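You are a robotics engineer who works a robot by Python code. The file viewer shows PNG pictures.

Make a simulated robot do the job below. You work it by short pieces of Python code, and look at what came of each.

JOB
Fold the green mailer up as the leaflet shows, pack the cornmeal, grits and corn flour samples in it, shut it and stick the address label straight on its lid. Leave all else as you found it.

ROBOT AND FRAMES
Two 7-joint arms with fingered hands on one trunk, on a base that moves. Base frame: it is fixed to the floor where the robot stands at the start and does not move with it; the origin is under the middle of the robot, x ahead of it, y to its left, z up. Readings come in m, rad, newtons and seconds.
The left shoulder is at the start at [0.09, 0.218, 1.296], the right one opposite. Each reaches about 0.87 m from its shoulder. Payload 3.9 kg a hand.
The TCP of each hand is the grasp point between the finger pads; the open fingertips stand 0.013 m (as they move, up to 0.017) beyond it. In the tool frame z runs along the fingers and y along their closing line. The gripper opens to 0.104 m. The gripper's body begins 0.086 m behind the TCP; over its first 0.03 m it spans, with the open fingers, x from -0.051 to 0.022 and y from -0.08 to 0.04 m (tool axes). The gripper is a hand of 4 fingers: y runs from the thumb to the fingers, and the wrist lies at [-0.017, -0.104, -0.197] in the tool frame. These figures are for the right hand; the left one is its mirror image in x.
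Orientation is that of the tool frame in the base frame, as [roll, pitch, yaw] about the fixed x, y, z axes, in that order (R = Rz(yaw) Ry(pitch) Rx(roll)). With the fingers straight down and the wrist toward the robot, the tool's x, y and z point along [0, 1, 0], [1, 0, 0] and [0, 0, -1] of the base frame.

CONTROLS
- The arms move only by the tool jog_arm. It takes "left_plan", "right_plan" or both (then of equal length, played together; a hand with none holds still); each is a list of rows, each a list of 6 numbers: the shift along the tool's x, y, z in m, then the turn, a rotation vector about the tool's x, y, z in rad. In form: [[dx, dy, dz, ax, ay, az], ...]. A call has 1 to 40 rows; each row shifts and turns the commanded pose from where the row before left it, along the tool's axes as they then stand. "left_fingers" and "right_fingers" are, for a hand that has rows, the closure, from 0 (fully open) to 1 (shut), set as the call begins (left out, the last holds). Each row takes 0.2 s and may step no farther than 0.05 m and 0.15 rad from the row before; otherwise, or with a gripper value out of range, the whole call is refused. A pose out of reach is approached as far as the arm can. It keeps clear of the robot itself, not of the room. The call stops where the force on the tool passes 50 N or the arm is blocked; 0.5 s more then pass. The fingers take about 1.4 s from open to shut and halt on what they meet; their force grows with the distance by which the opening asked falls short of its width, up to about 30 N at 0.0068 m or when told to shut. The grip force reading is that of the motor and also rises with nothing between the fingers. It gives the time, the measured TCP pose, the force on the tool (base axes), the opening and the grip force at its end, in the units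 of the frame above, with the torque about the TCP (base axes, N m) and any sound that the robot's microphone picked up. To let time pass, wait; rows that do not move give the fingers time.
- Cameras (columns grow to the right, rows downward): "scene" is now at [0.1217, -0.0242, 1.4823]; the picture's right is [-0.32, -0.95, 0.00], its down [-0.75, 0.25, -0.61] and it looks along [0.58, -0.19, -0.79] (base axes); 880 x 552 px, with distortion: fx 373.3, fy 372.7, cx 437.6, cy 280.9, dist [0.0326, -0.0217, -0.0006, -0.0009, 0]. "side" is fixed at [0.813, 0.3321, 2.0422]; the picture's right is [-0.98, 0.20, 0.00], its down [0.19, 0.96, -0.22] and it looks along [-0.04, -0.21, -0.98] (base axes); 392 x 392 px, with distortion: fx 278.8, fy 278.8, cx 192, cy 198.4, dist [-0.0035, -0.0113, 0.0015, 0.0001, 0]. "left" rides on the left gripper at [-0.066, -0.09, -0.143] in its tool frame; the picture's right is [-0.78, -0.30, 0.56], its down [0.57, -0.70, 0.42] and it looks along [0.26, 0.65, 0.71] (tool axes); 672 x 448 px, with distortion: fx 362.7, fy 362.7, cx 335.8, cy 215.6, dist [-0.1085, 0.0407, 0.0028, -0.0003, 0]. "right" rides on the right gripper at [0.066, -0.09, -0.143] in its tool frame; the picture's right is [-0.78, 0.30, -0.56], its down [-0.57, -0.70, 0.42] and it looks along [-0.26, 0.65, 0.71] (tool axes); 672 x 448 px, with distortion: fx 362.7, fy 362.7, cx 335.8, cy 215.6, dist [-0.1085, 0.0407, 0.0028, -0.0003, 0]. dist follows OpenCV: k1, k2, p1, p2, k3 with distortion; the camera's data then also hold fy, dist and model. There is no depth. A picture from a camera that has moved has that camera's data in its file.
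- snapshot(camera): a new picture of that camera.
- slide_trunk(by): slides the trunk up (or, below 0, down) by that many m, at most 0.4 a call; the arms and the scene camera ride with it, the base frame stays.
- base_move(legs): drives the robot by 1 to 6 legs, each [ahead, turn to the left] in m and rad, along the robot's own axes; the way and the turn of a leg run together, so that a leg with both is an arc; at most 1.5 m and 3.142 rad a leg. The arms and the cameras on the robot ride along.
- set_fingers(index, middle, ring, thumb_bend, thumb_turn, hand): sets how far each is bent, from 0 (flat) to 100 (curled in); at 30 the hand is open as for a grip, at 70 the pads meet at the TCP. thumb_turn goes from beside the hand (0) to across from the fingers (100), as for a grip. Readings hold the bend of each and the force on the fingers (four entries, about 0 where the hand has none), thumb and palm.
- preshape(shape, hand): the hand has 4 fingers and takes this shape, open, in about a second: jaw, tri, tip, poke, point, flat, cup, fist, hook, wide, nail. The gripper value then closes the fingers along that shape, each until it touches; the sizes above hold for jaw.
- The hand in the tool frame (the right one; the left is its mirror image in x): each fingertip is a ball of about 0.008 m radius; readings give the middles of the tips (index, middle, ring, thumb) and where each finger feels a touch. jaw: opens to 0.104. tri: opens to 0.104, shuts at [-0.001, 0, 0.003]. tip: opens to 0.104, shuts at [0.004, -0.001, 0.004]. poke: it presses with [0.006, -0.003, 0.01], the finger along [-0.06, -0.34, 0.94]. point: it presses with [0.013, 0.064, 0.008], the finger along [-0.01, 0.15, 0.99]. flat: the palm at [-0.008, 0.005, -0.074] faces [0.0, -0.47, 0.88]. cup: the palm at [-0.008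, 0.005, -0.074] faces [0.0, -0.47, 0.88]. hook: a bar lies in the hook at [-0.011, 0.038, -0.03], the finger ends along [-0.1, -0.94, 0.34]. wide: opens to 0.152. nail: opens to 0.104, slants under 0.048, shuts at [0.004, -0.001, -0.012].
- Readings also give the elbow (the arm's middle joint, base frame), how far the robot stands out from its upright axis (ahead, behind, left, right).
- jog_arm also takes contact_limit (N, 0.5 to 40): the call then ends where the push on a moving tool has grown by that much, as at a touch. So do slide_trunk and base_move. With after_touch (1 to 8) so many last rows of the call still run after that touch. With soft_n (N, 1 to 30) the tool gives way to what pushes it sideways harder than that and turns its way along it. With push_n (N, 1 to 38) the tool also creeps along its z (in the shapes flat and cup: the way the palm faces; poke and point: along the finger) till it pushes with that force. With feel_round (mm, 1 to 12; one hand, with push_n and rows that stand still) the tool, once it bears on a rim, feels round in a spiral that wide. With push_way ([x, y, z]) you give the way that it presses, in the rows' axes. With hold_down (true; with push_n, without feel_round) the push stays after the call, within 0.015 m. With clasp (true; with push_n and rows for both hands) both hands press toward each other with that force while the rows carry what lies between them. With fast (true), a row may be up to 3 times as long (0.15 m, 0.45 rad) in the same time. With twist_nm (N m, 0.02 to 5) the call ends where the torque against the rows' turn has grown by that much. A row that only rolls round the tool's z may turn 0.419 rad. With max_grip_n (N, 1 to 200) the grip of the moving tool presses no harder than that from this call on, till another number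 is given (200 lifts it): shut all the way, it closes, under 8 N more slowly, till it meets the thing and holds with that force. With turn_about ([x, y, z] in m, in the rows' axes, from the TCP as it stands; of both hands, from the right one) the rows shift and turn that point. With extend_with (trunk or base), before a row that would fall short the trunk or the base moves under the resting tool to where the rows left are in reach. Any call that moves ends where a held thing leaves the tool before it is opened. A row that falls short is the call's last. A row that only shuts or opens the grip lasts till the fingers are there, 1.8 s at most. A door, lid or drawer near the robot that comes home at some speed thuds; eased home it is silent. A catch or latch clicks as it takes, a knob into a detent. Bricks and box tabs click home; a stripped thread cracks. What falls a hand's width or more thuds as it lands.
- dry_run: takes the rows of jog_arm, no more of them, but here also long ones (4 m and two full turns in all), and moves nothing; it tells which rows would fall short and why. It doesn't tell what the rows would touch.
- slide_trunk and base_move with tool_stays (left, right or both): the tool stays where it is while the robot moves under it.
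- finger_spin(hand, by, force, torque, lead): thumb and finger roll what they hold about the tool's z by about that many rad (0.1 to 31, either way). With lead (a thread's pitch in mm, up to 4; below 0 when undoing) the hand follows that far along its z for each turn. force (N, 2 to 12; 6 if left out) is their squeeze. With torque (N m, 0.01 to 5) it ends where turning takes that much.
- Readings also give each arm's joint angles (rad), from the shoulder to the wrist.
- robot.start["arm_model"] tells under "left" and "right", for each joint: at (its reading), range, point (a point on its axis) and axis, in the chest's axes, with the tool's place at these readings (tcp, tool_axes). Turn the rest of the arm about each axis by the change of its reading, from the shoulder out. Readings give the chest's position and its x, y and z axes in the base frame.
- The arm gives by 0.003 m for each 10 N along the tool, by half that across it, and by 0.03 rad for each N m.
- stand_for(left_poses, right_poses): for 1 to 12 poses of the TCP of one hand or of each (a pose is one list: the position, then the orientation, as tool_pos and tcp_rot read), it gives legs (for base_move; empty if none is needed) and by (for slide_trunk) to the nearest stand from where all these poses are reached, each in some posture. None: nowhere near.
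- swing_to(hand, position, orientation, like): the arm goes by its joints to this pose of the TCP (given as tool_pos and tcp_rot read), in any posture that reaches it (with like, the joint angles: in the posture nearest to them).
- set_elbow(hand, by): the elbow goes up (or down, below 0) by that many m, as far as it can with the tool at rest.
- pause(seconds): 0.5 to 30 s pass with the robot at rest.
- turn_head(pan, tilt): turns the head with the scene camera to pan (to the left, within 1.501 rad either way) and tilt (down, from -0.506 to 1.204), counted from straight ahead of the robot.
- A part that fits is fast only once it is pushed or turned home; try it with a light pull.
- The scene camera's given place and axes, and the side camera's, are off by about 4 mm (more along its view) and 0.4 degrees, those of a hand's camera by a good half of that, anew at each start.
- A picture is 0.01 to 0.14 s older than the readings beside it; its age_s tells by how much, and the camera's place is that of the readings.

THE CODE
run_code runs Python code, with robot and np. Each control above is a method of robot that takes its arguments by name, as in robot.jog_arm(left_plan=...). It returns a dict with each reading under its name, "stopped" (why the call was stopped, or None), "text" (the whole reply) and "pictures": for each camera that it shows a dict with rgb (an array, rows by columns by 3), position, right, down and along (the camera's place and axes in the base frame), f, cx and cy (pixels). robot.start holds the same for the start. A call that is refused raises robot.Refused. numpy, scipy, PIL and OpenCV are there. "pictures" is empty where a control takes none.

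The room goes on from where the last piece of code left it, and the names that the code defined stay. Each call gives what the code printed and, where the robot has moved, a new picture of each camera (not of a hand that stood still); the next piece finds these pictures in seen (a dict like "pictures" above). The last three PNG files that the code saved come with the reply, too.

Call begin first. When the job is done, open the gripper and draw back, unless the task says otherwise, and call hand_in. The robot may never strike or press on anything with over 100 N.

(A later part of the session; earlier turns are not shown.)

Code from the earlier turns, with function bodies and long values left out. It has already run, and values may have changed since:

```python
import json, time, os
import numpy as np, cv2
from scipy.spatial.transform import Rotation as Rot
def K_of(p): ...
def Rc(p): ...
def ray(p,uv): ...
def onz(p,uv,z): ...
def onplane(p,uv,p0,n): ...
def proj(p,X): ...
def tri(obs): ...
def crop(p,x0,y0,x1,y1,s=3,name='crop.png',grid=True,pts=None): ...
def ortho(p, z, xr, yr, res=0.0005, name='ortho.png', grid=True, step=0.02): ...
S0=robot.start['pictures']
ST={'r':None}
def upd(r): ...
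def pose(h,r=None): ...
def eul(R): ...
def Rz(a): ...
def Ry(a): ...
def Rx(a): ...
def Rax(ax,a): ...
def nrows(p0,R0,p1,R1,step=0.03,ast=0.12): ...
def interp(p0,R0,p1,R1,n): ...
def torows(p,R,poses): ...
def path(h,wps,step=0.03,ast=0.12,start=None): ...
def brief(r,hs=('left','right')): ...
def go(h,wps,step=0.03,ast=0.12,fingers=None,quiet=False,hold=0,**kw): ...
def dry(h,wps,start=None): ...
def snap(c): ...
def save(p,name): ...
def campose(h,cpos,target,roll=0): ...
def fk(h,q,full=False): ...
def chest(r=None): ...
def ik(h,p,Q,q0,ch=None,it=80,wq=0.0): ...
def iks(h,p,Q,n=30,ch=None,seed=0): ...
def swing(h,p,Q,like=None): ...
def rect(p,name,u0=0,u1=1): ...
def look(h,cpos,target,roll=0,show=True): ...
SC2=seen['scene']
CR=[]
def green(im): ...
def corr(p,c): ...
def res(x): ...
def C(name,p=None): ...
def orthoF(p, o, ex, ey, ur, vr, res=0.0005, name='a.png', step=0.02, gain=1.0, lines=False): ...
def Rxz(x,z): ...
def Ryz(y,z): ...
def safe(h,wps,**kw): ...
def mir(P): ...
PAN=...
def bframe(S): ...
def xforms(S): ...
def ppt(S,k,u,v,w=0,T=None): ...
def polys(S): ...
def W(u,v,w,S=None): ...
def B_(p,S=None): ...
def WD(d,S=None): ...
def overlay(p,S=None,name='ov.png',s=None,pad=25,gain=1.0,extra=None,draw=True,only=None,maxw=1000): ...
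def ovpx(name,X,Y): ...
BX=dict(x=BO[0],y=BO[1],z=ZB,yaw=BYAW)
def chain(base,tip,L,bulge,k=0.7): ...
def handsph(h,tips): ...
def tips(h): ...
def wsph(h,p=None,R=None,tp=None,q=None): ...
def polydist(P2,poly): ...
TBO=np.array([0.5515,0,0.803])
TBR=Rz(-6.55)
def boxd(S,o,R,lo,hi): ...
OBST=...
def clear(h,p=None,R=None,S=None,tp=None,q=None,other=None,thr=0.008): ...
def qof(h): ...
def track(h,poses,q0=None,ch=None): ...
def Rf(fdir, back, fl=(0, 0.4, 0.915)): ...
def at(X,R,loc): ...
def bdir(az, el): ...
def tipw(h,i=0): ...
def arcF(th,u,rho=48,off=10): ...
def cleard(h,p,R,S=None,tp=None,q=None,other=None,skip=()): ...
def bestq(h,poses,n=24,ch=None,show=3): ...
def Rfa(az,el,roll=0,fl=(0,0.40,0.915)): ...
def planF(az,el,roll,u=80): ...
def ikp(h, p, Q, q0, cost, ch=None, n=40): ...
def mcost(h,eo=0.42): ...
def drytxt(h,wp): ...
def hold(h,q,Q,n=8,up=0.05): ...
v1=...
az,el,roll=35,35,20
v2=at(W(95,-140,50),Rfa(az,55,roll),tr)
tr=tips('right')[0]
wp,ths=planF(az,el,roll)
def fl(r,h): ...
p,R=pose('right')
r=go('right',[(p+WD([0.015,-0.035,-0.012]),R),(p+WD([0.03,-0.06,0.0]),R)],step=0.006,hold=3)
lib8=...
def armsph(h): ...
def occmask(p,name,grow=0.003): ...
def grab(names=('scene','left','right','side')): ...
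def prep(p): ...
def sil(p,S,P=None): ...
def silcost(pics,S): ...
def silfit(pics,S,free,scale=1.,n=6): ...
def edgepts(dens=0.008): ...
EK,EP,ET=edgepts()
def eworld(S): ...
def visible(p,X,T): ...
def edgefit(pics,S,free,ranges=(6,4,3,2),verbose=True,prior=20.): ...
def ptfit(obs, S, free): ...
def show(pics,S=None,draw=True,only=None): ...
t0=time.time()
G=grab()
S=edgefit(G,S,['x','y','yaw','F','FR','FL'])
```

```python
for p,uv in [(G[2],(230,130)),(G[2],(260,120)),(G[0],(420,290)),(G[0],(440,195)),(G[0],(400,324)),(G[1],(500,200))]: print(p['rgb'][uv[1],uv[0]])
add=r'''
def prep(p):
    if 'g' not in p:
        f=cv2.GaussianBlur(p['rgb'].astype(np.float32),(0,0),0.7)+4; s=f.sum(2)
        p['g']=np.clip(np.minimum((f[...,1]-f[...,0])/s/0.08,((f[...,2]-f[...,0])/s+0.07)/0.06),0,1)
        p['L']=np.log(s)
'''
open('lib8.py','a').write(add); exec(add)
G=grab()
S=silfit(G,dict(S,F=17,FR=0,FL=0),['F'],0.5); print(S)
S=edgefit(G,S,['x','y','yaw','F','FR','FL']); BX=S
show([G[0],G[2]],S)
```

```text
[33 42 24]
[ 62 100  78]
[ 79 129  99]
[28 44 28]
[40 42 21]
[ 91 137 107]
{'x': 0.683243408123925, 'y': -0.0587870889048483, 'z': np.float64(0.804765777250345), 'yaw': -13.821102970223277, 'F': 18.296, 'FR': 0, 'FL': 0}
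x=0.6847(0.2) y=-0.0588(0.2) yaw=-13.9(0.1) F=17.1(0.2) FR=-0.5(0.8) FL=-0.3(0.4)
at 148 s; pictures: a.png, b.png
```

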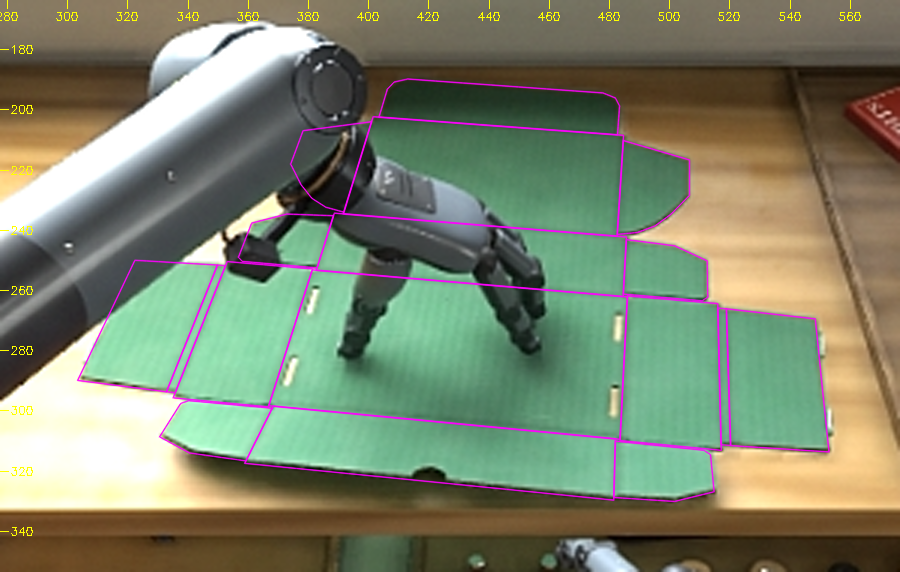

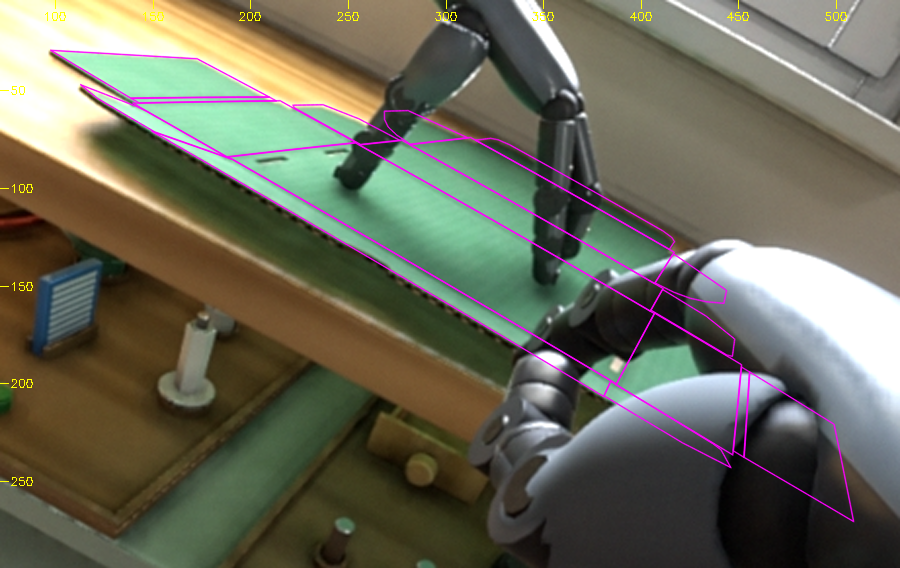

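```python
p,R=pose('left'); r=go('left',[(p+[0,0,0.04],R)],quiet=True)
r=upd(robot.preshape(shape='tip',hand='left')); r=upd(robot.pause(seconds=0.8)); tl=tips('left'); print(tl)
def two(h,A,Bp,i=3,j=0,lean=0,tp=None):
    # put tip i at A and tip j toward Bp (world), tool z down as far as possible, leaned about that line
    tp=tips(h) if tp is None else tp; d=np.array(Bp)-np.array(A); d/=np.linalg.norm(d); dl=tp[j]-tp[i]; dl/=np.linalg.norm(dl)
    def fr(a,z): z=np.array(z,float); z=z-a*(z@a); z/=np.linalg.norm(z); return np.stack([np.cross(a,z),a,z],1)
    R=Rax(d,lean)@fr(d,[0,0,-1])@fr(dl,[0,0,1]).T
    return np.array(A)-R@tp[i],R
qL,QL=two('left',W(-55,-4,10),W(60,-4,10))
print(clear('left',qL,QL,dict(BX,F=128)))
hold('left',qL,QL,n=20)
oL=wsph('left',q=qof('left')); tr=tips('right')[0]
def planF(az,el,roll,u,th0,th1,st=10):
    wp=[at(W(u+10,-150,16),Rfa(az,el,roll),tr),at(W(u+5,-135,9),Rfa(az,el,roll),tr)]; ths=[17,17]
    for th in list(range(th0,th1,st))+[th1]:
        wp.append(at(arcF(th,u,rho=max(50,60-th*0.15)),Rfa(az,el+(50-el)*th/130,roll),tr)); ths.append(th)
    return wp,ths
wp,ths=planF(30,32,20,25,25,125)
print(drytxt('right',wp))
for w,th in zip(wp,ths): print(th,clear('right',*w,dict(BX,F=th),other=oL))
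```

```text
[[-0.0118  0.0586  0.0036]
 [ 0.0101 -0.0033 -0.0461]
 [ 0.0298 -0.0073 -0.0543]
 [-0.0004 -0.0601  0.0015]]
base/thT:2 table/thT:3
t 156.0 stopped: None
 left pos [0.6847, -0.0681, 0.8107] rot [3.109, 0.0, -0.152] F [-0.4, -1.4, 19.5] T [-0.27, 0.26, 0.04] gap 0.0929 ff [12.2, 0.0, 0.0, 0.1, 7.4, 0.0]
  | left_mean force: [-0.16, -0.41, 15.15]
  | left_still pressing with: 20
  | left_touch: [[-0.0148, 0.0605, 0.0091], -, -, [-0.0002, -0.0631, 0.0046]]
  | right_mean force: [0.05, -0.14, 0.07]
  | left joints allow a turn about the tool's z of: [0.175, -2.967]
tips [[65.9, -5.1, 5.0], [3.4, 11.8, 51.9], [-2.7, 31.1, 60.0], [-54.7, -4.2, 4.7]]
every row is in reach
17 
17 F/idxT:4 table/idxT:3
25 F/idx3:-4
35 F/idx3:-3
45 F/idx3:-2
55 F/idx3:-0
65 F/idxT:0
75 F/idxT:-0
85 F/idxT:-0
95 F/idxT:-0
105 F/idxT:0
115 F/idxT:0
125 F/idxT:-0
at 156 s; pictures: scene, left, side
```

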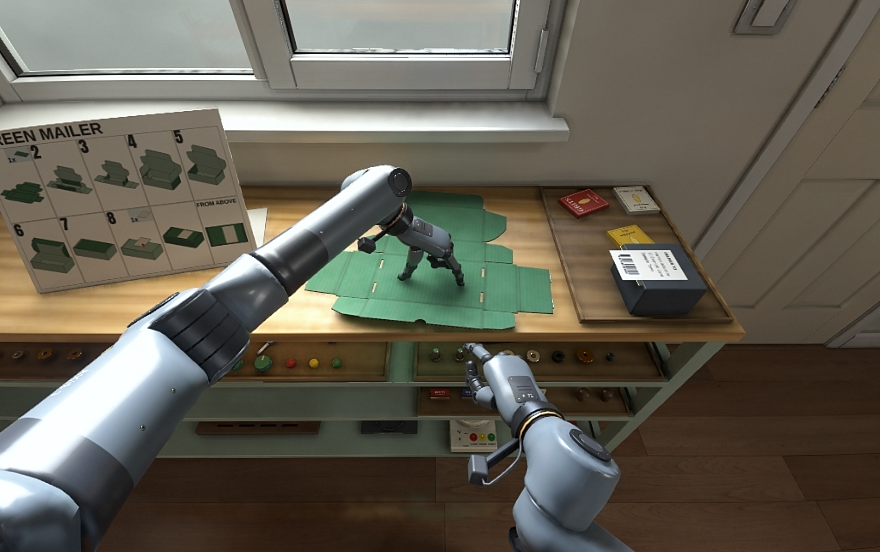

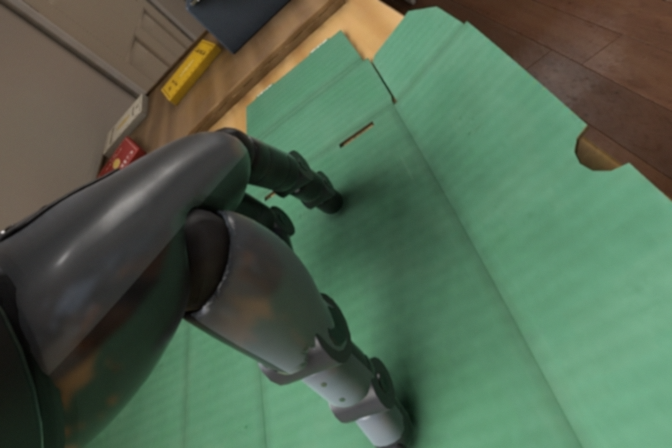

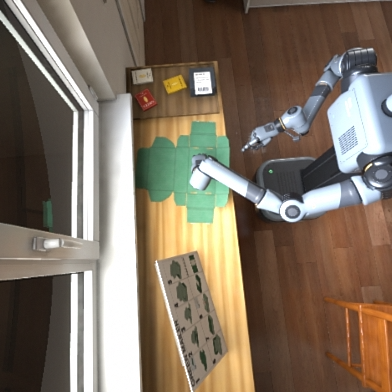

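```python
wp,ths=planF(30,32,20,35,25,110)
wp[0]=at(W(48,-152,7),wp[0][1],tr); wp[1]=at(W(42,-134,7.5),wp[1][1],tr)
r=go('right',wp[:1],quiet=True); r=go('right',wp[:1],quiet=True); print(fl(r,'right'))
for w,th in list(zip(wp,ths))[1:]:
    r=go('right',[w],step=0.005,quiet=True,hold=2); print(th,r['stopped'],fl(r,'right'),r['left_finger forces'])
    if r['stopped'] or np.linalg.norm(r['right_wrist_force'])>14: break
G=grab(); S=edgefit(G,silfit(G,dict(BX,F=th),['F'],0.4),['x','y','yaw','F']); show(G[:1],S)
```

```text
tip [  47.2 -151.3    6.7] F [ 0.1  1.  -0.5] ff [0.0, 0.0, 0.0, 0.0, 0.0, 0.0] touch None
17 None tip [  41.1 -135.7    9.2] F [ 0.1  0.1 -0.3] ff [0.1, 0.0, 0.0, 0.0, 0.1, 0.1] touch None [14.4, 0.0, 0.0, 0.0, 5.8, 0.0]
25 None tip [  38.  -122.2   13.3] F [ 0.  -3.3 -0.7] ff [3.3, 0.0, 0.0, 0.0, 0.0, 0.1] touch [[0.0117, 0.0666, -0.009], None, None, None] [14.2, 0.0, 0.0, 0.0, 5.4, 0.0]
35 None tip [  35.5 -114.6   21.5] F [ 0.4 -3.5 -1.8] ff [4.0, 0.0, 0.0, 0.0, 0.0, 0.0] touch [[0.0125, 0.0684, -0.0099], None, None, None] [14.2, 0.0, 0.0, 0.1, 5.7, 0.0]
45 None tip [  35.1 -107.    31. ] F [ 1.  -3.1 -3.1] ff [4.0, 0.0, 0.0, 0.0, 0.0, 0.0] touch [[0.0116, 0.0693, -0.0103], None, None, None] [14.5, 0.0, 0.1, 0.0, 5.6, 0.1]
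55 None tip [  36.2 -103.4   37.2] F [-0.1 -2.5 -4. ] ff [4.3, 0.0, 0.0, 0.1, 0.0, 0.1] touch [[0.0097, 0.0691, -0.0061], None, None, None] [14.2, 0.0, 0.0, 0.0, 5.9, 0.0]
65 None tip [ 36.3 -94.2  42.3] F [ 1.4 -3.4 -3. ] ff [4.3, 0.0, 0.0, 0.0, 0.1, 0.1] touch [[0.0097, 0.07, -0.0031], None, None, None] [14.8, 0.0, 0.0, 0.0, 5.2, 0.1]
75 None tip [ 33.4 -86.6  48. ] F [ 0.9 -4.1 -3.1] ff [4.3, 0.0, 0.1, 0.0, 0.0, 0.1] touch [[0.0092, 0.0694, 0.0027], None, None, None] [14.6, 0.2, 0.0, 0.1, 5.4, 0.0]
85 None tip [ 33.5 -79.2  50.2] F [-1.4 -4.1 -2.2] ff [4.5, 0.0, 0.0, 0.1, 0.0, 0.1] touch [[0.0088, 0.0703, 0.0055], None, None, None] [14.2, 0.0, 0.0, 0.1, 5.6, 0.0]
95 None tip [ 35.7 -70.6  53.5] F [-1.1 -4.4 -0.6] ff [4.0, 0.0, 0.1, 0.0, 0.0, 0.0] touch [[0.0092, 0.0698, 0.0049], None, None, None] [14.4, 0.0, 0.0, 0.0, 5.3, 0.0]
105 None tip [ 36.  -59.1  51.3] F [-1.5 -4.3 -1. ] ff [5.0, 0.0, 0.0, 0.1, 0.1, 0.1] touch [[0.0097, 0.0702, 0.0061], None, None, None] [14.6, 0.0, 0.0, 0.0, 5.0, 0.0]
110 None tip [ 37.6 -58.7  51.8] F [-0.4 -4.6 -1.4] ff [4.4, 0.0, 0.1, 0.0, 0.1, 0.0] touch [[0.009, 0.07, 0.0053], None, None, None] [14.3, 0.0, 0.0, 0.0, 5.6, 0.1]
x=0.6852(0.1) y=-0.0590(0.2) yaw=-13.8(0.1) F=133.2(0.5)
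at 175 s; pictures: scene, right, side, a.png
```

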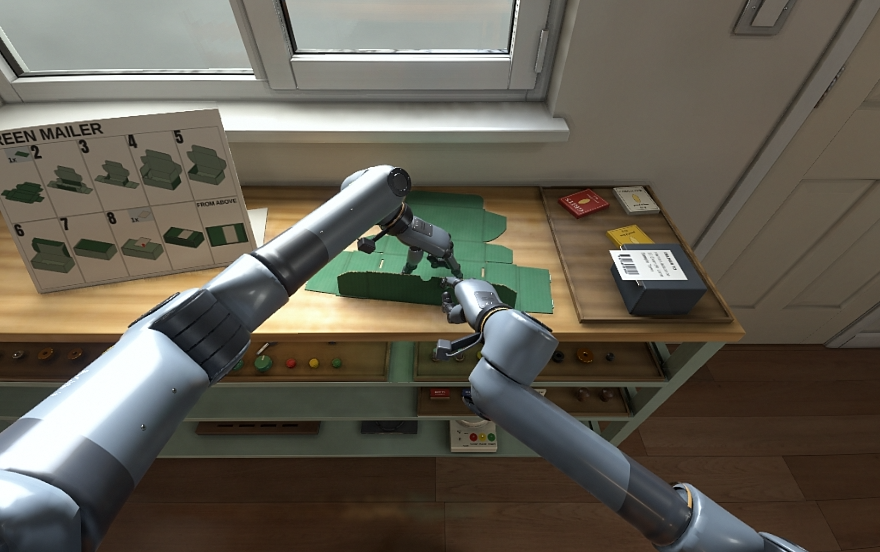

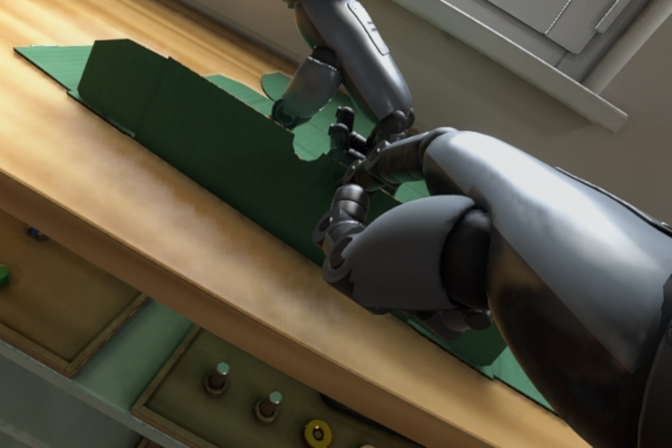

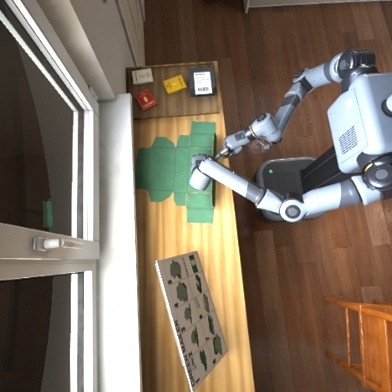

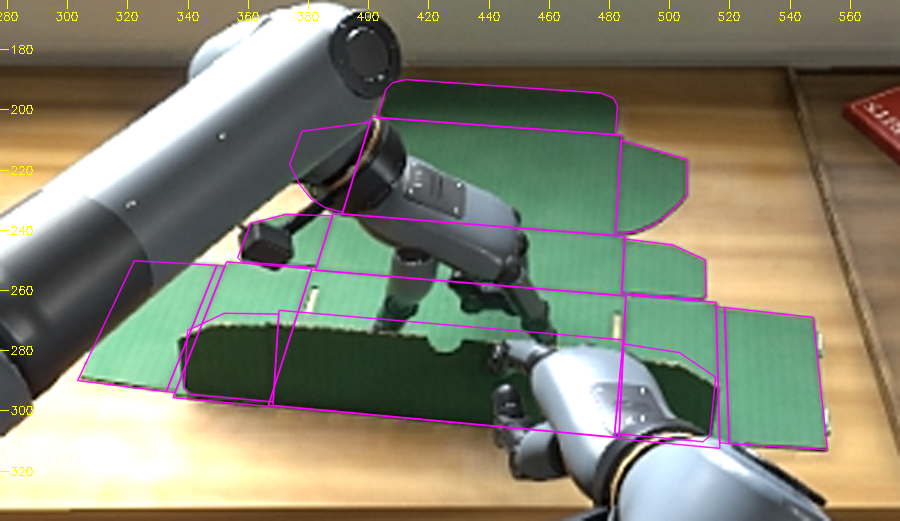

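```python
for p,uv in [(G[2],(200,140)),(G[2],(110,70)),(G[2],(320,120)),(G[2],(50,55)),(G[0],(400,290)),(G[0],(350,285)),(G[0],(530,290)),(G[0],(440,195)),(G[0],(450,200))]: print(p['rgb'][uv[1]-1:uv[1]+2,uv[0]-1:uv[0]+2].mean((0,1)).round())
add=r'''
def prep(p):
    if 'g' not in p:
        f=cv2.GaussianBlur(p['rgb'].astype(np.float32),(0,0),0.7)+3; s=f.sum(2)
        p['g']=np.clip(np.minimum((f[...,1]-f[...,0])/s/0.08,((f[...,2]-f[...,0])/s+0.07)/0.06),0,1)
        p['L']=np.log(s)
        p['dk']=np.clip(((0.60-(f[...,0]+f[...,2])/2/f[...,1])/0.08+(75-f[...,1])/60)*0.5+0.25,0,1)
        w=np.where(p['occ'],0,1.); p['wi']=w*(1-2*p['g']*(1-0.8*p['dk'])); p['wo']=w*(1-2*p['g']*(0.2+0.8*p['dk']))
def sil(p,S,P=None):
    H,Wd=p['rgb'].shape[:2]; m=np.zeros((H,Wd),np.uint8); P=P or polys(S); T=xforms(S); o=np.array(p['position']); L=[]
    for k,v in P.items():
        c=v.mean(0); flat=(v[:,2].max()<S['z']+0.004)
        L.append((1e3 if flat else np.linalg.norm(c-o),k))
    for _,k in sorted(L,reverse=True):
        v=P[k]; X=np.vstack([np.linspace(a,b,4,endpoint=False) for a,b in zip(v,np.roll(v,-1,0))])
        Y=(X-o)@Rc(p).T; X=X[(Y[:,2]>0.02)&(np.hypot(Y[:,0],Y[:,1])<2.2*Y[:,2])]
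        if len(X)>2: cv2.fillPoly(m,[(proj(p,X)*16).astype(np.int32)],1 if (o-v[0])@T[k][0][:,2]>0 else 2,cv2.LINE_8,4)
    return m
def silcost(pics,S):
    P=polys(S); c=0
    for p in pics:
        prep(p); m=sil(p,S,P); d=np.linalg.norm(np.array(p['position'])-[S['x'],S['y'],S['z']])/p['f']
        c+=(p['wi'][m==1].sum()+p['wo'][m==2].sum())*(d*1000)
    return c
def fit(G,S,free,sc=0.5,coarse=None):
    return edgefit(G,silfit(G,S,coarse if coarse is not None else free,sc,n=4),free)
CMD={'left':None,'right':None}
def cpose(h):
    c=CMD[h]
    if c is not None:
        p,R=pose(h)
        if np.linalg.norm(p-c[0])<0.012 and np.linalg.norm(Rot.from_matrix(R.T@c[1]).as_rotvec())<0.08: return c
    return pose(h)
def go(h,wps,step=0.03,ast=0.12,fingers=None,quiet=False,hold=0,fresh=False,**kw):
    p,R=pose(h) if fresh else cpose(h); ps=path(h,wps,step,ast,(p,R)); rows=torows(p,R,ps)+[[0]*6]*hold
    for i in range(0,len(rows),40):
        a={h+'_plan':rows[i:i+40]}; a.update(kw)
        if fingers is not None: a[h+'_fingers']=fingers
        r=upd(robot.jog_arm(**a))
        if r['stopped']: break
    CMD[h]=None if (r['stopped'] or 'push_n' in kw or 'soft_n' in kw or 'short' in r['text']) else ps[-1]
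    if 'short' in r['text'] and quiet: print([l for l in r['text'].split('\n') if 'short' in l])
    if not quiet: brief(r,(h,))
    return r
def settle(h,w): return go(h,[w],fresh=True,quiet=True)
def hold(h,q,Q,n=8,up=0.05):
    r=safe(h,[(q+[0,0,up],Q),(q+[0,0,0.004],Q)],quiet=True,fresh=True)
    if r is None: return None
    settle(h,(q+[0,0,0.003],Q))
    r=go(h,[(q+[0,0,-0.02],Q)],step=0.002,contact_limit=2,quiet=True)
    r=upd(robot.jog_arm(**{h+'_plan':[[0]*6]*6},push_n=n,hold_down=True)); CMD[h]=None
    print('hold',r['stopped'],r[h+'_wrist_force'],r[h+'_finger forces'],'tips',B_(np.array([tipw(h,i) for i in range(4)])).round(1).tolist()); return r
def fl(r,h,i=0): return 'tip %s F %s ff %s touch %s'%(B_(tipw(h,i)).round(1),(bframe(BX)[1].T@np.array(r.get(h+'_mean force',r[h+'_wrist_force']))).round(1),r[h+'_finger forces'],r.get(h+'_touch'))
def run(h,wp,labels=None,step=0.005,fmax=14,i=0,every=1):
    for n,w in enumerate(wp):
        r=go(h,[w],step=step,ast=0.06,quiet=True,hold=1)
        if n%every==0 or n==len(wp)-1 or r['stopped']: print(labels[n] if labels is not None else n,r['stopped'] or '',fl(r,h,i))
        if r['stopped'] or np.linalg.norm(r[h+'_wrist_force'])>fmax: print('HALT',n,fl(r,h,i)); return False
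    return True
def rel(h,d,**kw):
    p,R=cpose(h); return go(h,[(p+WD(np.array(x,float)*1e-3),R) for x in (d if np.ndim(d)==2 else [d])],**{'quiet':True,**kw})
'''
open('lib8.py','a').write(add); exec(add)
for p in G: p.pop('g')
S=fit(G,dict(BX,F=108),['F'])
rel('right',[[10,-30,0],[25,-70,0]],step=0.008,hold=5)
G=grab(); BX=fit(G,dict(BX,F=80),['x','y','yaw','F'],coarse=['F']); show([G[0],G[2]])
```

```text
[23. 38. 22.]
[29. 43. 24.]
[ 73. 113.  86.]
[117. 175. 138.]
[28. 45. 27.]
[34. 49. 29.]
[ 88. 143. 111.]
[28. 43. 29.]
[32. 51. 35.]
F=87.6(0.1)
x=0.6846(0.2) y=-0.0592(0.2) yaw=-13.8(0.1) F=81.2(0.2)
at 181 s; pictures: scene, right, side, a.png, b.png
```

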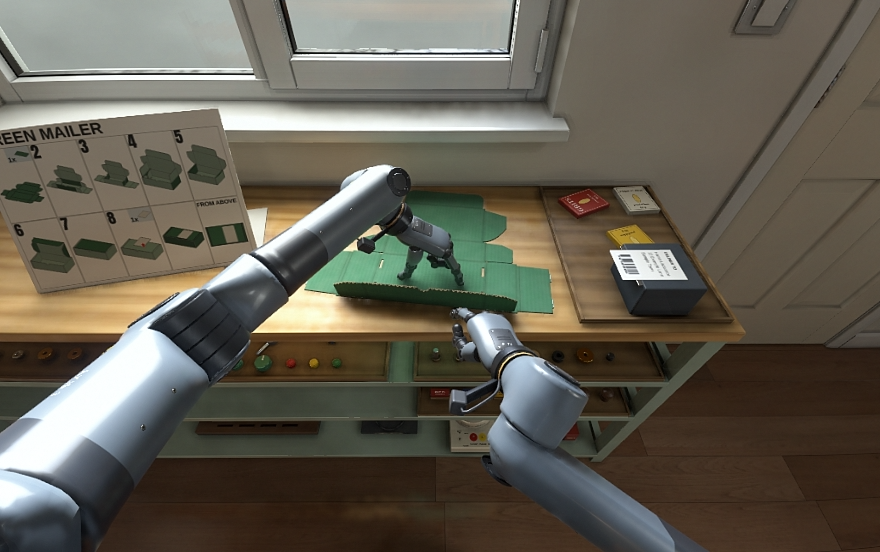

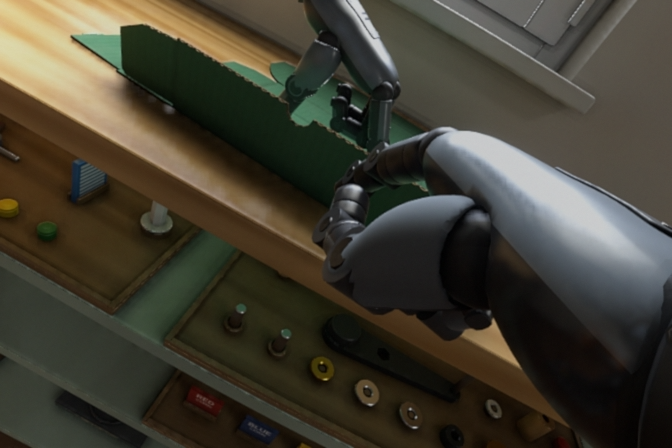

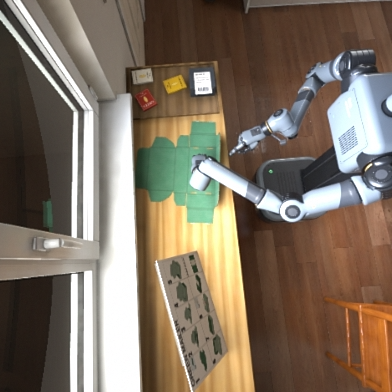

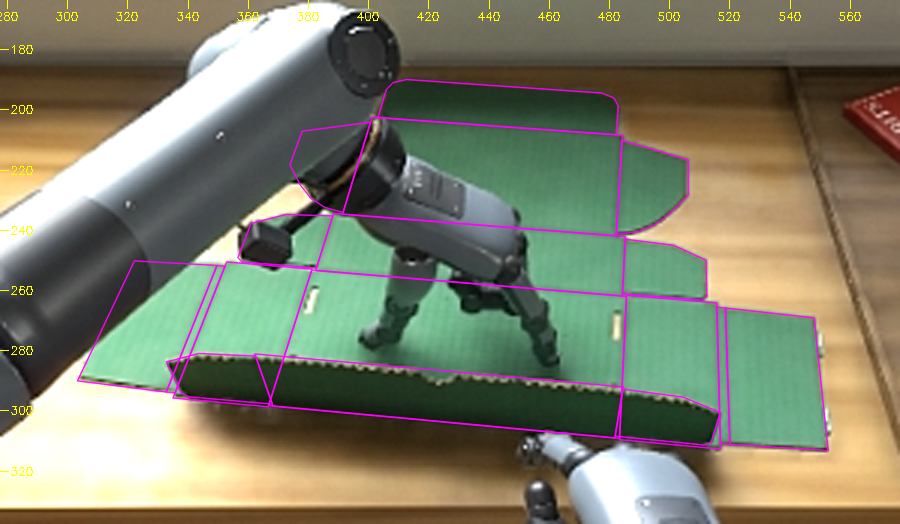

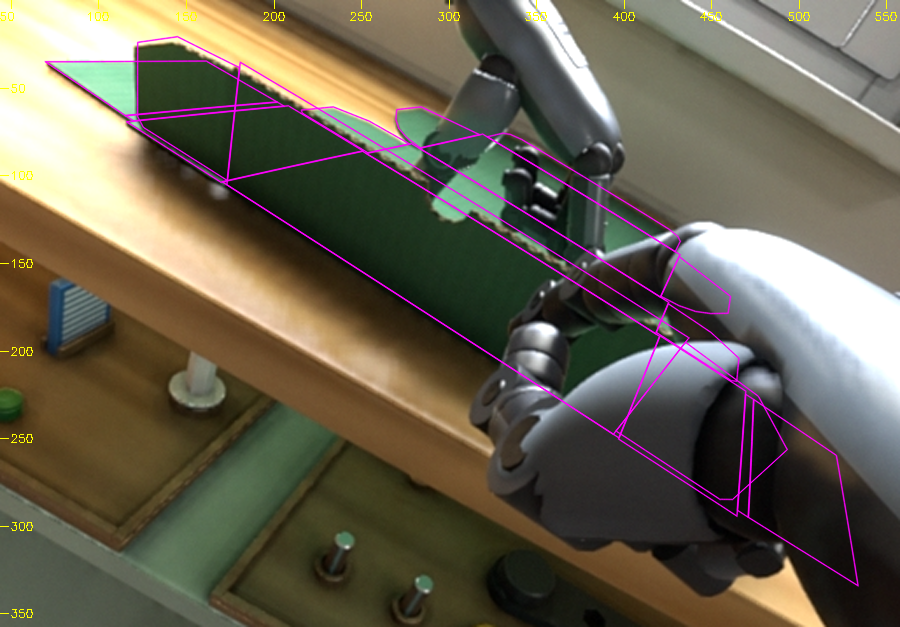

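```python
add=r'''
EP[:,2]=0
def cleard(h,p,R,S=None,tp=None,q=None,other=None,skip=(),names=False):
    s,N=wsph(h,p,R,tp,q); out={}
    k_=~np.isin(N,skip); s=s[k_]; N=N[k_]
    def put(k,d): i=d.argmin(); out[k]=(d[i],N[i]) if names else d[i]
    if S is not None:
        for k,(Rk,tk) in xforms(S).items():
            L=(s[:,:3]-tk)@Rk; put(k,np.hypot(polydist(L[:,:2],PAN[k][3]),L[:,2])-0.0013-s[:,3])
    for k,(lo,hi) in OBST.items(): put(k,boxd(s,TBO,TBR,lo,hi))
    if other is not None:
        s2=other[0]; put('other',(np.linalg.norm(s[:,None,:3]-s2[None,:,:3],axis=2)-s[:,None,3]-s2[None,:,3]).min(1))
    return out
def clear(h,p=None,R=None,S=None,tp=None,q=None,other=None,thr=0.008,skip=()):
    if p is None: p,R=pose(h)
    return ' '.join('%s/%s:%.0f'%(k,n,d*1000) for k,(d,n) in cleard(h,p,R,S,tp,q,other,skip,True).items() if d<(thr if (k in PAN or k=='table') else 0.025))
'''
open('lib8.py','a').write(add); exec(add)
TBO[2]=0.8022; BX['z']=0.8035
tr=tips('right')[0]; Q=Rfa(30,48,20)
wp=[at(arcF(th,35,rho=50,off=10.5),Q,tr) for th in (70,85,95,105,112,118)]
settle('right',wp[0])
run('right',wp,[70,85,95,105,112,118])
rel('right',[[0,-15,8],[10,-40,10],[25,-80,5]],step=0.008,hold=5)
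G=grab(); BX=fit(G,dict(BX,F=88),['x','y','yaw','F'],coarse=[]); show([G[0],G[2]])
```

```text
70  tip [ 35.4 -91.3  43.1] F [ 0.6 -0.2  0.1] ff [0.0, 0.0, 0.1, 0.0, 0.0, 0.1] touch None
85  tip [ 35.  -80.6  46.9] F [-0.2 -1.3  0.2] ff [0.6, 0.0, 0.1, 0.0, 0.0, 0.0] touch [[0.0086, 0.069, -0.0023], None, None, None]
95  tip [ 36.  -72.   47.5] F [ 0.7 -2.6 -0.6] ff [2.0, 0.0, 0.0, 0.1, 0.0, 0.0] touch [[0.0085, 0.0685, 0.0061], None, None, None]
105  tip [ 33.7 -61.8  49.6] F [-0.1 -3.2  0.7] ff [2.8, 0.0, 0.1, 0.0, 0.0, 0.0] touch [[0.0093, 0.0702, 0.0062], None, None, None]
112  tip [ 34.5 -56.9  50.1] F [ 0.3 -3.  -0.6] ff [3.1, 0.1, 0.0, 0.0, 0.1, 0.1] touch [[0.0084, 0.0691, 0.0057], None, None, None]
118  tip [ 33.5 -52.1  49.5] F [ 0.1 -3.6  0.5] ff [3.5, 0.0, 0.1, 0.1, 0.0, 0.1] touch [[0.009, 0.0692, 0.0062], None, None, None]
x=0.6834(0.2) y=-0.0593(0.2) yaw=-14.1(0.1) F=86.4(0.2)
at 195 s; pictures: scene, right, side, a.png, b.png
```

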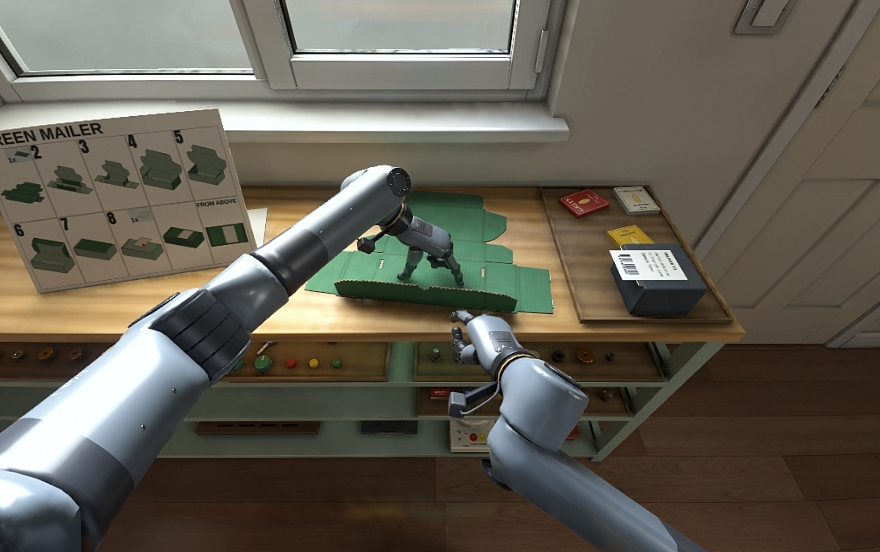

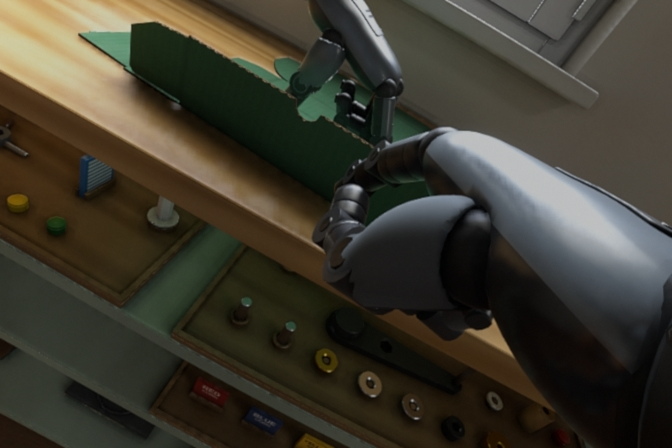

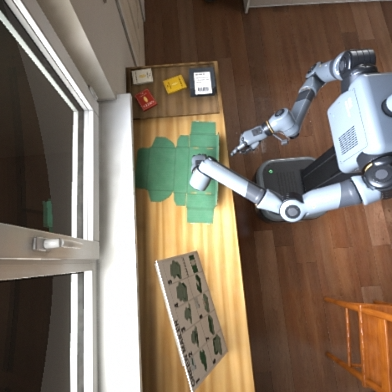

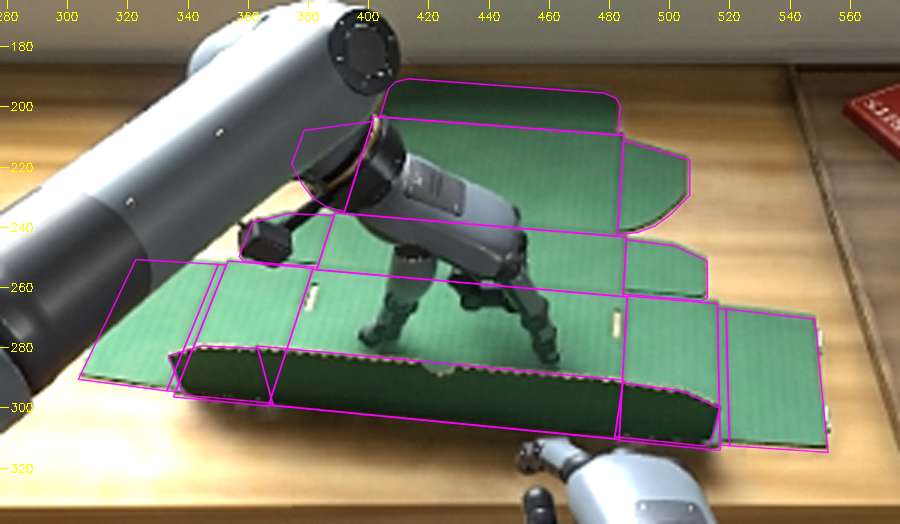

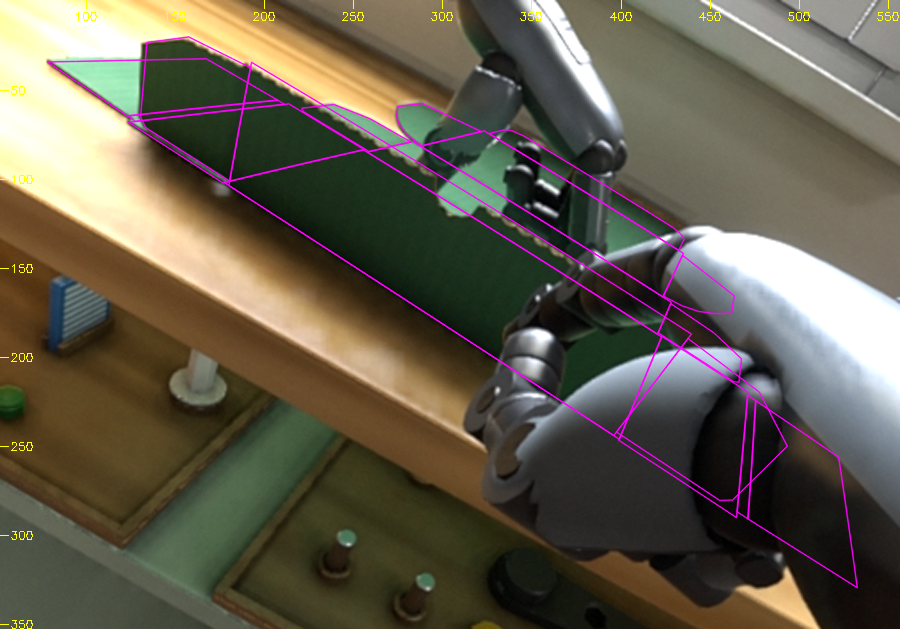

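```python
SP=dict(BX); o_=W(0,-40,0); SP['x'],SP['y']=o_[0],o_[1]
tlp=tips('left')
qH,QH=two('left',W(-70,-2,10,SP),W(50,-2,10,SP),lean=25)
print(B_(qH+QH@np.array([0,0,-0.1]),SP), clear('left',qH,QH,dict(SP,B=120,lid=-10)))
oL=wsph('left',qH,QH)
def stB(b,S): 
    k=min(1,b/25); return dict(S,B=b,lid=-17*k,WR=14*k)
def planB(az,el,roll,S,bs):
    wp=[]
    for b in bs:
        X=ppt(stB(b,S),'WR',142,205,-10); X[2]=max(X[2],TBO[2]+0.011)
        wp.append(at(X,Rfa(az,el*(1-0.35*b/117),roll),tr))
    return wp
bs=list(range(0,118,13))
for az in (75,90):
  for el in (35,45):
    for roll in (0,20,40):
        wp=planB(az,el,roll,SP,bs); m={}
        for w,b in zip(wp,bs):
            for k,v in cleard('right',*w,stB(b,SP),other=oL,skip=('idxT','idx3','idx2')).items(): m[k]=min(m.get(k,1),v)
        print(az,el,roll,{k:int(v*1000) for k,v in m.items() if v<0.03})
```

```text
[-11.0885 -38.7571 104.2223] base/thT:0 B/ring1:5 lid/palm:0 T/wrist:2 table/thT:3
75 35 0 {'WR': 9, 'table': -2, 'tray': 4, 'disp': -3}
75 35 20 {'WR': 10, 'table': -6, 'tray': 1, 'disp': -30}
75 35 40 {'WR': 6, 'table': -10, 'tray': 4, 'disp': -48}
75 45 0 {'WR': 7, 'table': 8, 'tray': 15, 'disp': 15}
75 45 20 {'WR': 7, 'table': 8, 'tray': 10, 'disp': -8}
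75 45 40 {'WR': 5, 'table': 3, 'tray': 11, 'disp': -19}
90 35 0 {'WR': 9, 'table': -2, 'tray': 0, 'disp': -2}
90 35 20 {'WR': 9, 'table': -6, 'tray': 1, 'disp': -2}
90 35 40 {'WR': 10, 'table': -10, 'tray': 0, 'disp': 3}
90 45 0 {'WR': 6, 'table': 8, 'tray': 14, 'disp': 14}
90 45 20 {'WR': 6, 'table': 8, 'tray': 10, 'disp': 16}
90 45 40 {'WR': 7, 'table': 3, 'tray': 6, 'disp': 20}
at 195 s; pictures: none, as the robot has not moved
```

```python
pa=C('right',CR[3]); pb=C('scene',SC2); pc=C('right',S0['right'])
crop(pa,110,85,400,448,2.6,'a.png'); crop(pb,530,160,710,305,5,'b.png'); crop(pc,220,190,400,380,5,'c.png')
```

```text
at 195 s; pictures: a.png, b.png, c.png
```

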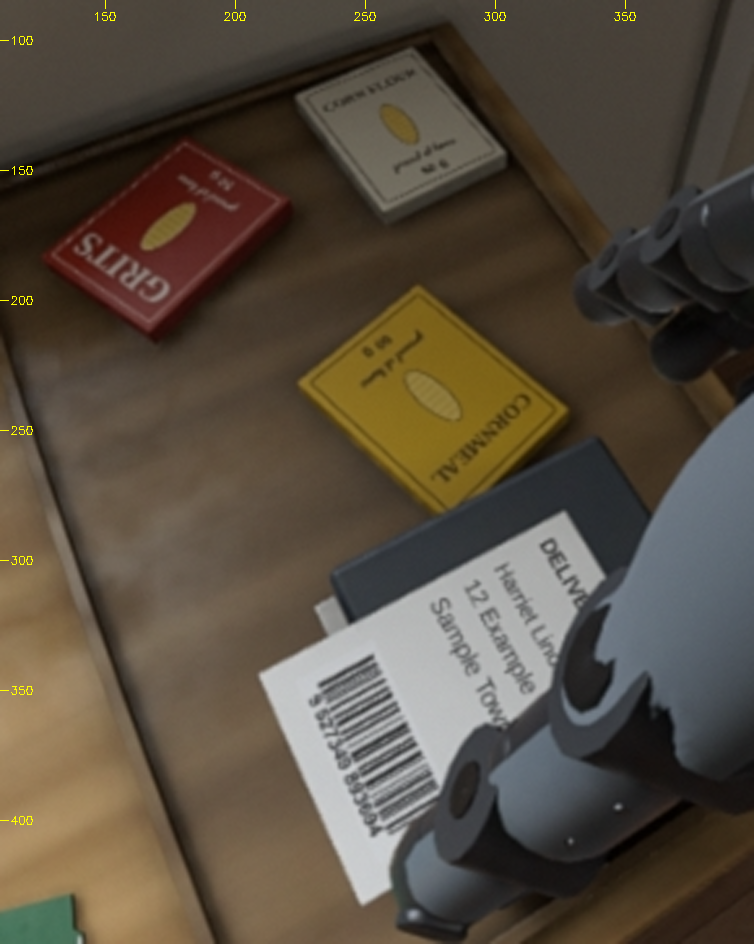

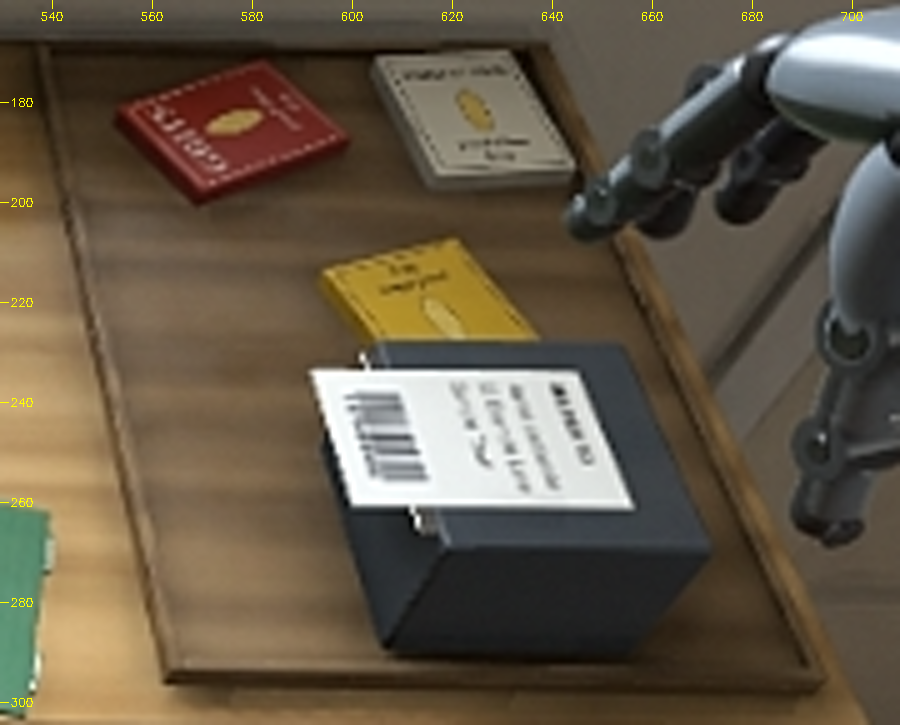

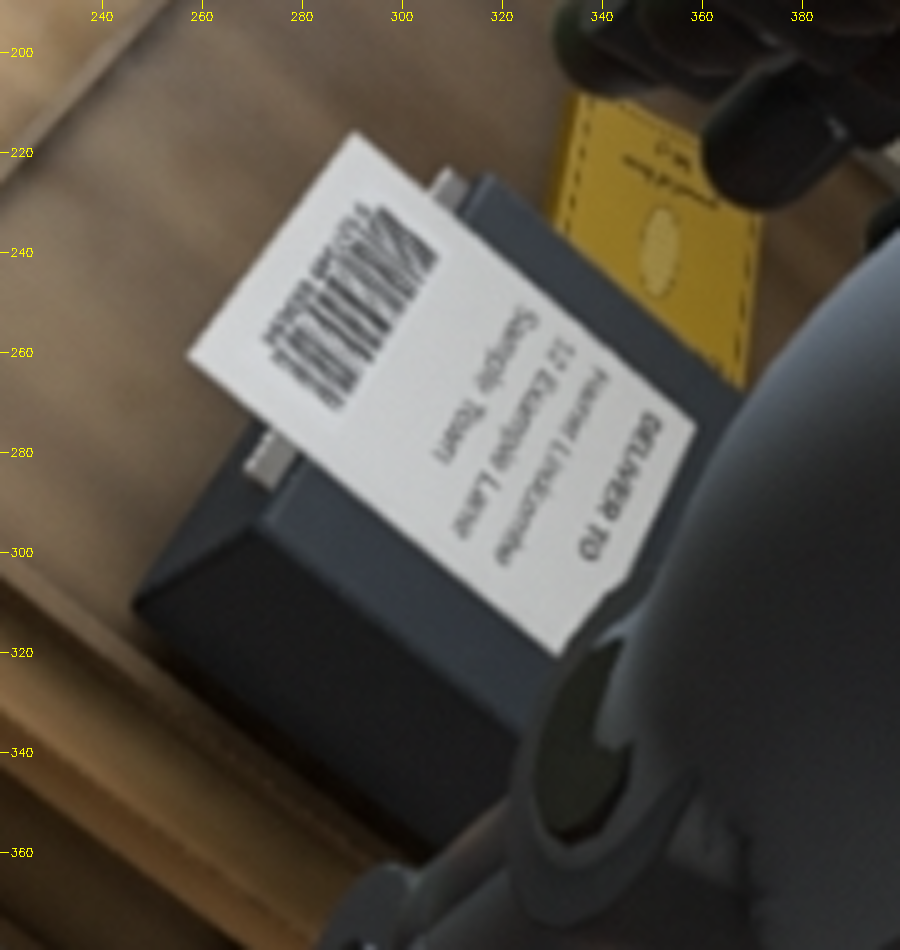

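```python
fa=lambda X,Y:(pa,(110+X/2.6-.5,85+Y/2.6-.5)); fb=lambda X,Y:(pb,(530+X/5-.5,160+Y/5-.5)); fc=lambda X,Y:(pc,(220+X/5-.5,190+Y/5-.5))
TT=lambda X:(np.array(X)-TBO)@TBR
PT={'lab_LB':[fa(259,675),fb(310,370),fc(354,130)],'lab_LF':[fa(361,906),fb(352,505),fc(186,355)],'lab_RB':[fa(566,511),fb(577,373),fc(696,426)],'lab_RF':[fb(635,509),fc(558,656)],
'disp_LB':[fa(331,574),fb(380,343),fc(484,173)],'disp_RB':[fa(596,436),fb(623,344)],'disp_LF':[fb(447,547),fc(260,524)],'disp_LFbot':[fb(385,652),fc(133,604)],
'gr1':[fa(45,257),fb(118,112)],'gr2':[fa(186,139),fb(266,60)],'gr3':[fa(290,203),fb(348,134)],'gr4':[fa(152,331),fb(199,191)],
'fl1':[fa(296,93),fb(373,56)],'fl2':[fa(414,48),fb(512,50)],'fl3':[fa(507,156),fb(575,173)],'fl4':[fa(383,212),fb(440,176)],
'cm1':[fa(300,382),fb(324,268)],'cm2':[fa(418,285),fb(457,239)]}
PW={}
for k,v in PT.items():
    X,e=tri(v); PW[k]=X; print(k,X,TT(X),np.abs(e).max())
print('tray',TT(onz(*fb(162,668),0.815)),TT(onz(*fb(826,676),0.815)),TT(onz(*fb(37,45),0.815)),TT(onz(*fb(548,45),0.815)),tri([fa(447,22),fb(548,43)]))
```

```text
lab_LB [ 0.6449 -0.4011  0.8857] [ 0.1386 -0.3878  0.0835] 0.4
lab_LF [ 0.5693 -0.392   0.886 ] [ 0.0624 -0.3874  0.0838] 0.2
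lab_RB [ 0.6313 -0.5151  0.8852] [ 0.138  -0.5026  0.083 ] 0.4
lab_RF [ 0.547  -0.4929  0.9001] [ 0.0518 -0.4902  0.0979] 2.0
disp_LB [ 0.6597 -0.4372  0.8838] [ 0.1574 -0.422   0.0816] 0.7
disp_RB [ 0.6483 -0.5438  0.8826] [ 0.1582 -0.5292  0.0804] 0.6
disp_LF [ 0.5466 -0.424   0.8829] [ 0.0435 -0.4218  0.0807] 0.1
disp_LFbot [ 0.5458 -0.4247  0.8098] [ 0.0428 -0.4226  0.0076] 0.8
gr1 [ 0.9013 -0.4066  0.8184] [ 0.3939 -0.3641  0.0162] 0.4
gr2 [ 0.9267 -0.4956  0.8251] [ 0.4293 -0.4495  0.0229] 0.3
gr3 [ 0.8603 -0.5191  0.8243] [ 0.3659 -0.4805  0.0221] 1.0
gr4 [ 0.8334 -0.431   0.818 ] [ 0.3292 -0.3961  0.0158] 0.5
fl1 [ 0.9344 -0.5627  0.8155] [ 0.4446 -0.5153  0.0133] 0.0
fl2 [ 0.9192 -0.6321  0.8253] [ 0.4374 -0.586   0.0231] 0.1
fl3 [ 0.8299 -0.634   0.8144] [ 0.3489 -0.5981  0.0122] 0.0
fl4 [ 0.8273 -0.5557  0.8228] [ 0.3374 -0.5206  0.0206] 0.5
cm1 [ 0.7674 -0.4735  0.8216] [ 0.2685 -0.4458  0.0194] 0.4
cm2 [ 0.7795 -0.5456  0.8235] [ 0.2888 -0.5161  0.0213] 0.3
tray [ 0.0289 -0.3225  0.0128] [ 0.0276 -0.6046  0.0128] [ 0.4546 -0.3298  0.0128] [ 0.4551 -0.6156  0.0128] (array([ 0.9453, -0.6716,  0.8074]), [array([0.4, 0.3]), array([-0.1, -0.2])])
at 195 s; pictures: none, as the robot has not moved
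```

```python
OBST['disp']=([0.043,-0.53,0],[0.158,-0.42,0.084]); OBST['label']=([0.062,-0.5,0.08],[0.139,-0.387,0.086]); OBST['tray']=([0.027,-0.615,0],[0.456,-0.322,0.014]); OBST['smp']=([0.17,-0.6,0],[0.45,-0.36,0.024])
SP=dict(BX); o_=W(-35,-40,0); SP['x'],SP['y']=o_[0],o_[1]; print(SP)
qH,QH=two('left',W(-70,-8,10,SP),W(50,-8,10,SP),lean=28)
wp=planB(85,45,15,SP,bs)
QP=Ryz(bdir(0,0),[0,0,-1]); qP=W(70,-67,45)
def stands(h,poses,qinit,opts,eo=0.38):
    c,Cc=chest()
    for dx,dz in opts:
        ch=(c+Cc@np.array([dx,0,dz]),Cc)
        q1=ikp(h,*poses[0],qinit,mcost(h,eo),ch,n=10); t=track(h,poses,q1,ch)
        print('  ',h,dx,dz,np.round(t[0][0],2),np.round(t[-1][0],2),'margin %.2f err %.3f j4min %.2f'%(min(a[2] for a in t),max(a[1] for a in t),min(a[0][3] for a in t)))
opts=[(0,0),(0.06,0),(0.12,0),(0.12,0.06)]
stands('right',wp,[0.6,0.8,-0.8,1.3,1.3,-1.0,-0.7],opts)
stands('left',[(qH,QH)],qof('left'),opts)
stands('left',[(qP,QP),(qP+WD([-0.035,-0.04,0.1]),QP)],[0.4,0.8,-0.6,1.8,0.6,-1.2,1.0],opts)
```

```text
{'x': np.float64(0.6531361069244292), 'y': np.float64(-0.015552371172218749), 'z': 0.8035, 'yaw': -14.130600821063036, 'F': 86.37415946975068, 'FR': -0.4582864019487117, 'FL': -0.29164188045862605}
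   right 0 0 [ 1.22  0.33 -0.25  0.1   1.6  -1.23 -1.47] [ 0.53  0.37  0.12  1.02 -1.57  1.42 -2.98] margin 0.02 err 0.472 j4min 0.05
   right 0.06 0 [ 1.12  0.37 -0.23  0.22  1.59 -1.29 -1.43] [ 1.61 -0.38 -1.21  0.05  2.84 -1.99 -1.96] margin 0.02 err 0.645 j4min 0.05
   right 0.12 0 [ 0.81  0.75 -0.75  1.01  2.08 -1.03 -1.15] [ 0.22  1.27 -0.44  2.    2.43 -0.71 -1.1 ] margin 0.43 err 0.000 j4min 1.01
   right 0.12 0.06 [ 0.85  0.57 -0.71  0.69  2.07 -1.08 -1.36] [ 0.2   1.15 -0.5   1.88  2.38 -0.74 -1.21] margin 0.48 err 0.000 j4min 0.69
   left 0 0 [ 0.55  0.71 -0.7   1.76  1.22 -0.88 -1.08] [ 0.55  0.71 -0.7   1.76  1.22 -0.88 -1.08] margin 0.75 err 0.000 j4min 1.76
   left 0.06 0 [ 0.31  0.65 -0.57  1.99  1.04 -1.   -1.04] [ 0.31  0.65 -0.57  1.99  1.04 -1.   -1.04] margin 0.53 err 0.000 j4min 1.99
   left 0.12 0 [ 0.11  0.62 -0.52  2.18  0.91 -1.06 -1.02] [ 0.11  0.62 -0.52  2.18  0.91 -1.06 -1.02] margin 0.33 err 0.000 j4min 2.18
   left 0.12 0.06 [ 0.09  0.62 -0.6   2.06  0.91 -0.92 -1.11] [ 0.09  0.62 -0.6   2.06  0.91 -0.92 -1.11] margin 0.46 err 0.000 j4min 2.06
   left 0 0 [ 1.18  0.62 -1.47  1.83  0.57 -1.25  1.52] [ 1.25  0.85 -1.32  2.15  0.75 -1.4   1.49] margin 0.37 err 0.000 j4min 1.83
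   left 0.06 0 [ 1.18  0.67 -1.53  2.02  0.52 -1.34  1.66] [ 1.26  0.89 -1.37  2.34  0.71 -1.49  1.63] margin 0.17 err 0.000 j4min 2.02
   left 0.12 0 [ 1.21  0.69 -1.62  2.19  0.47 -1.43  1.81] [ 1.1   0.84 -1.3   2.49  0.61 -1.69  1.67] margin 0.02 err 0.000 j4min 2.19
   left 0.12 0.06 [ 0.95  0.61 -1.57  2.05  0.27 -1.42  1.7 ] [ 1.    0.81 -1.43  2.42  0.41 -1.61  1.67] margin 0.10 err 0.000 j4min 2.05
at 195 s; pictures: none, as the robot has not moved
```

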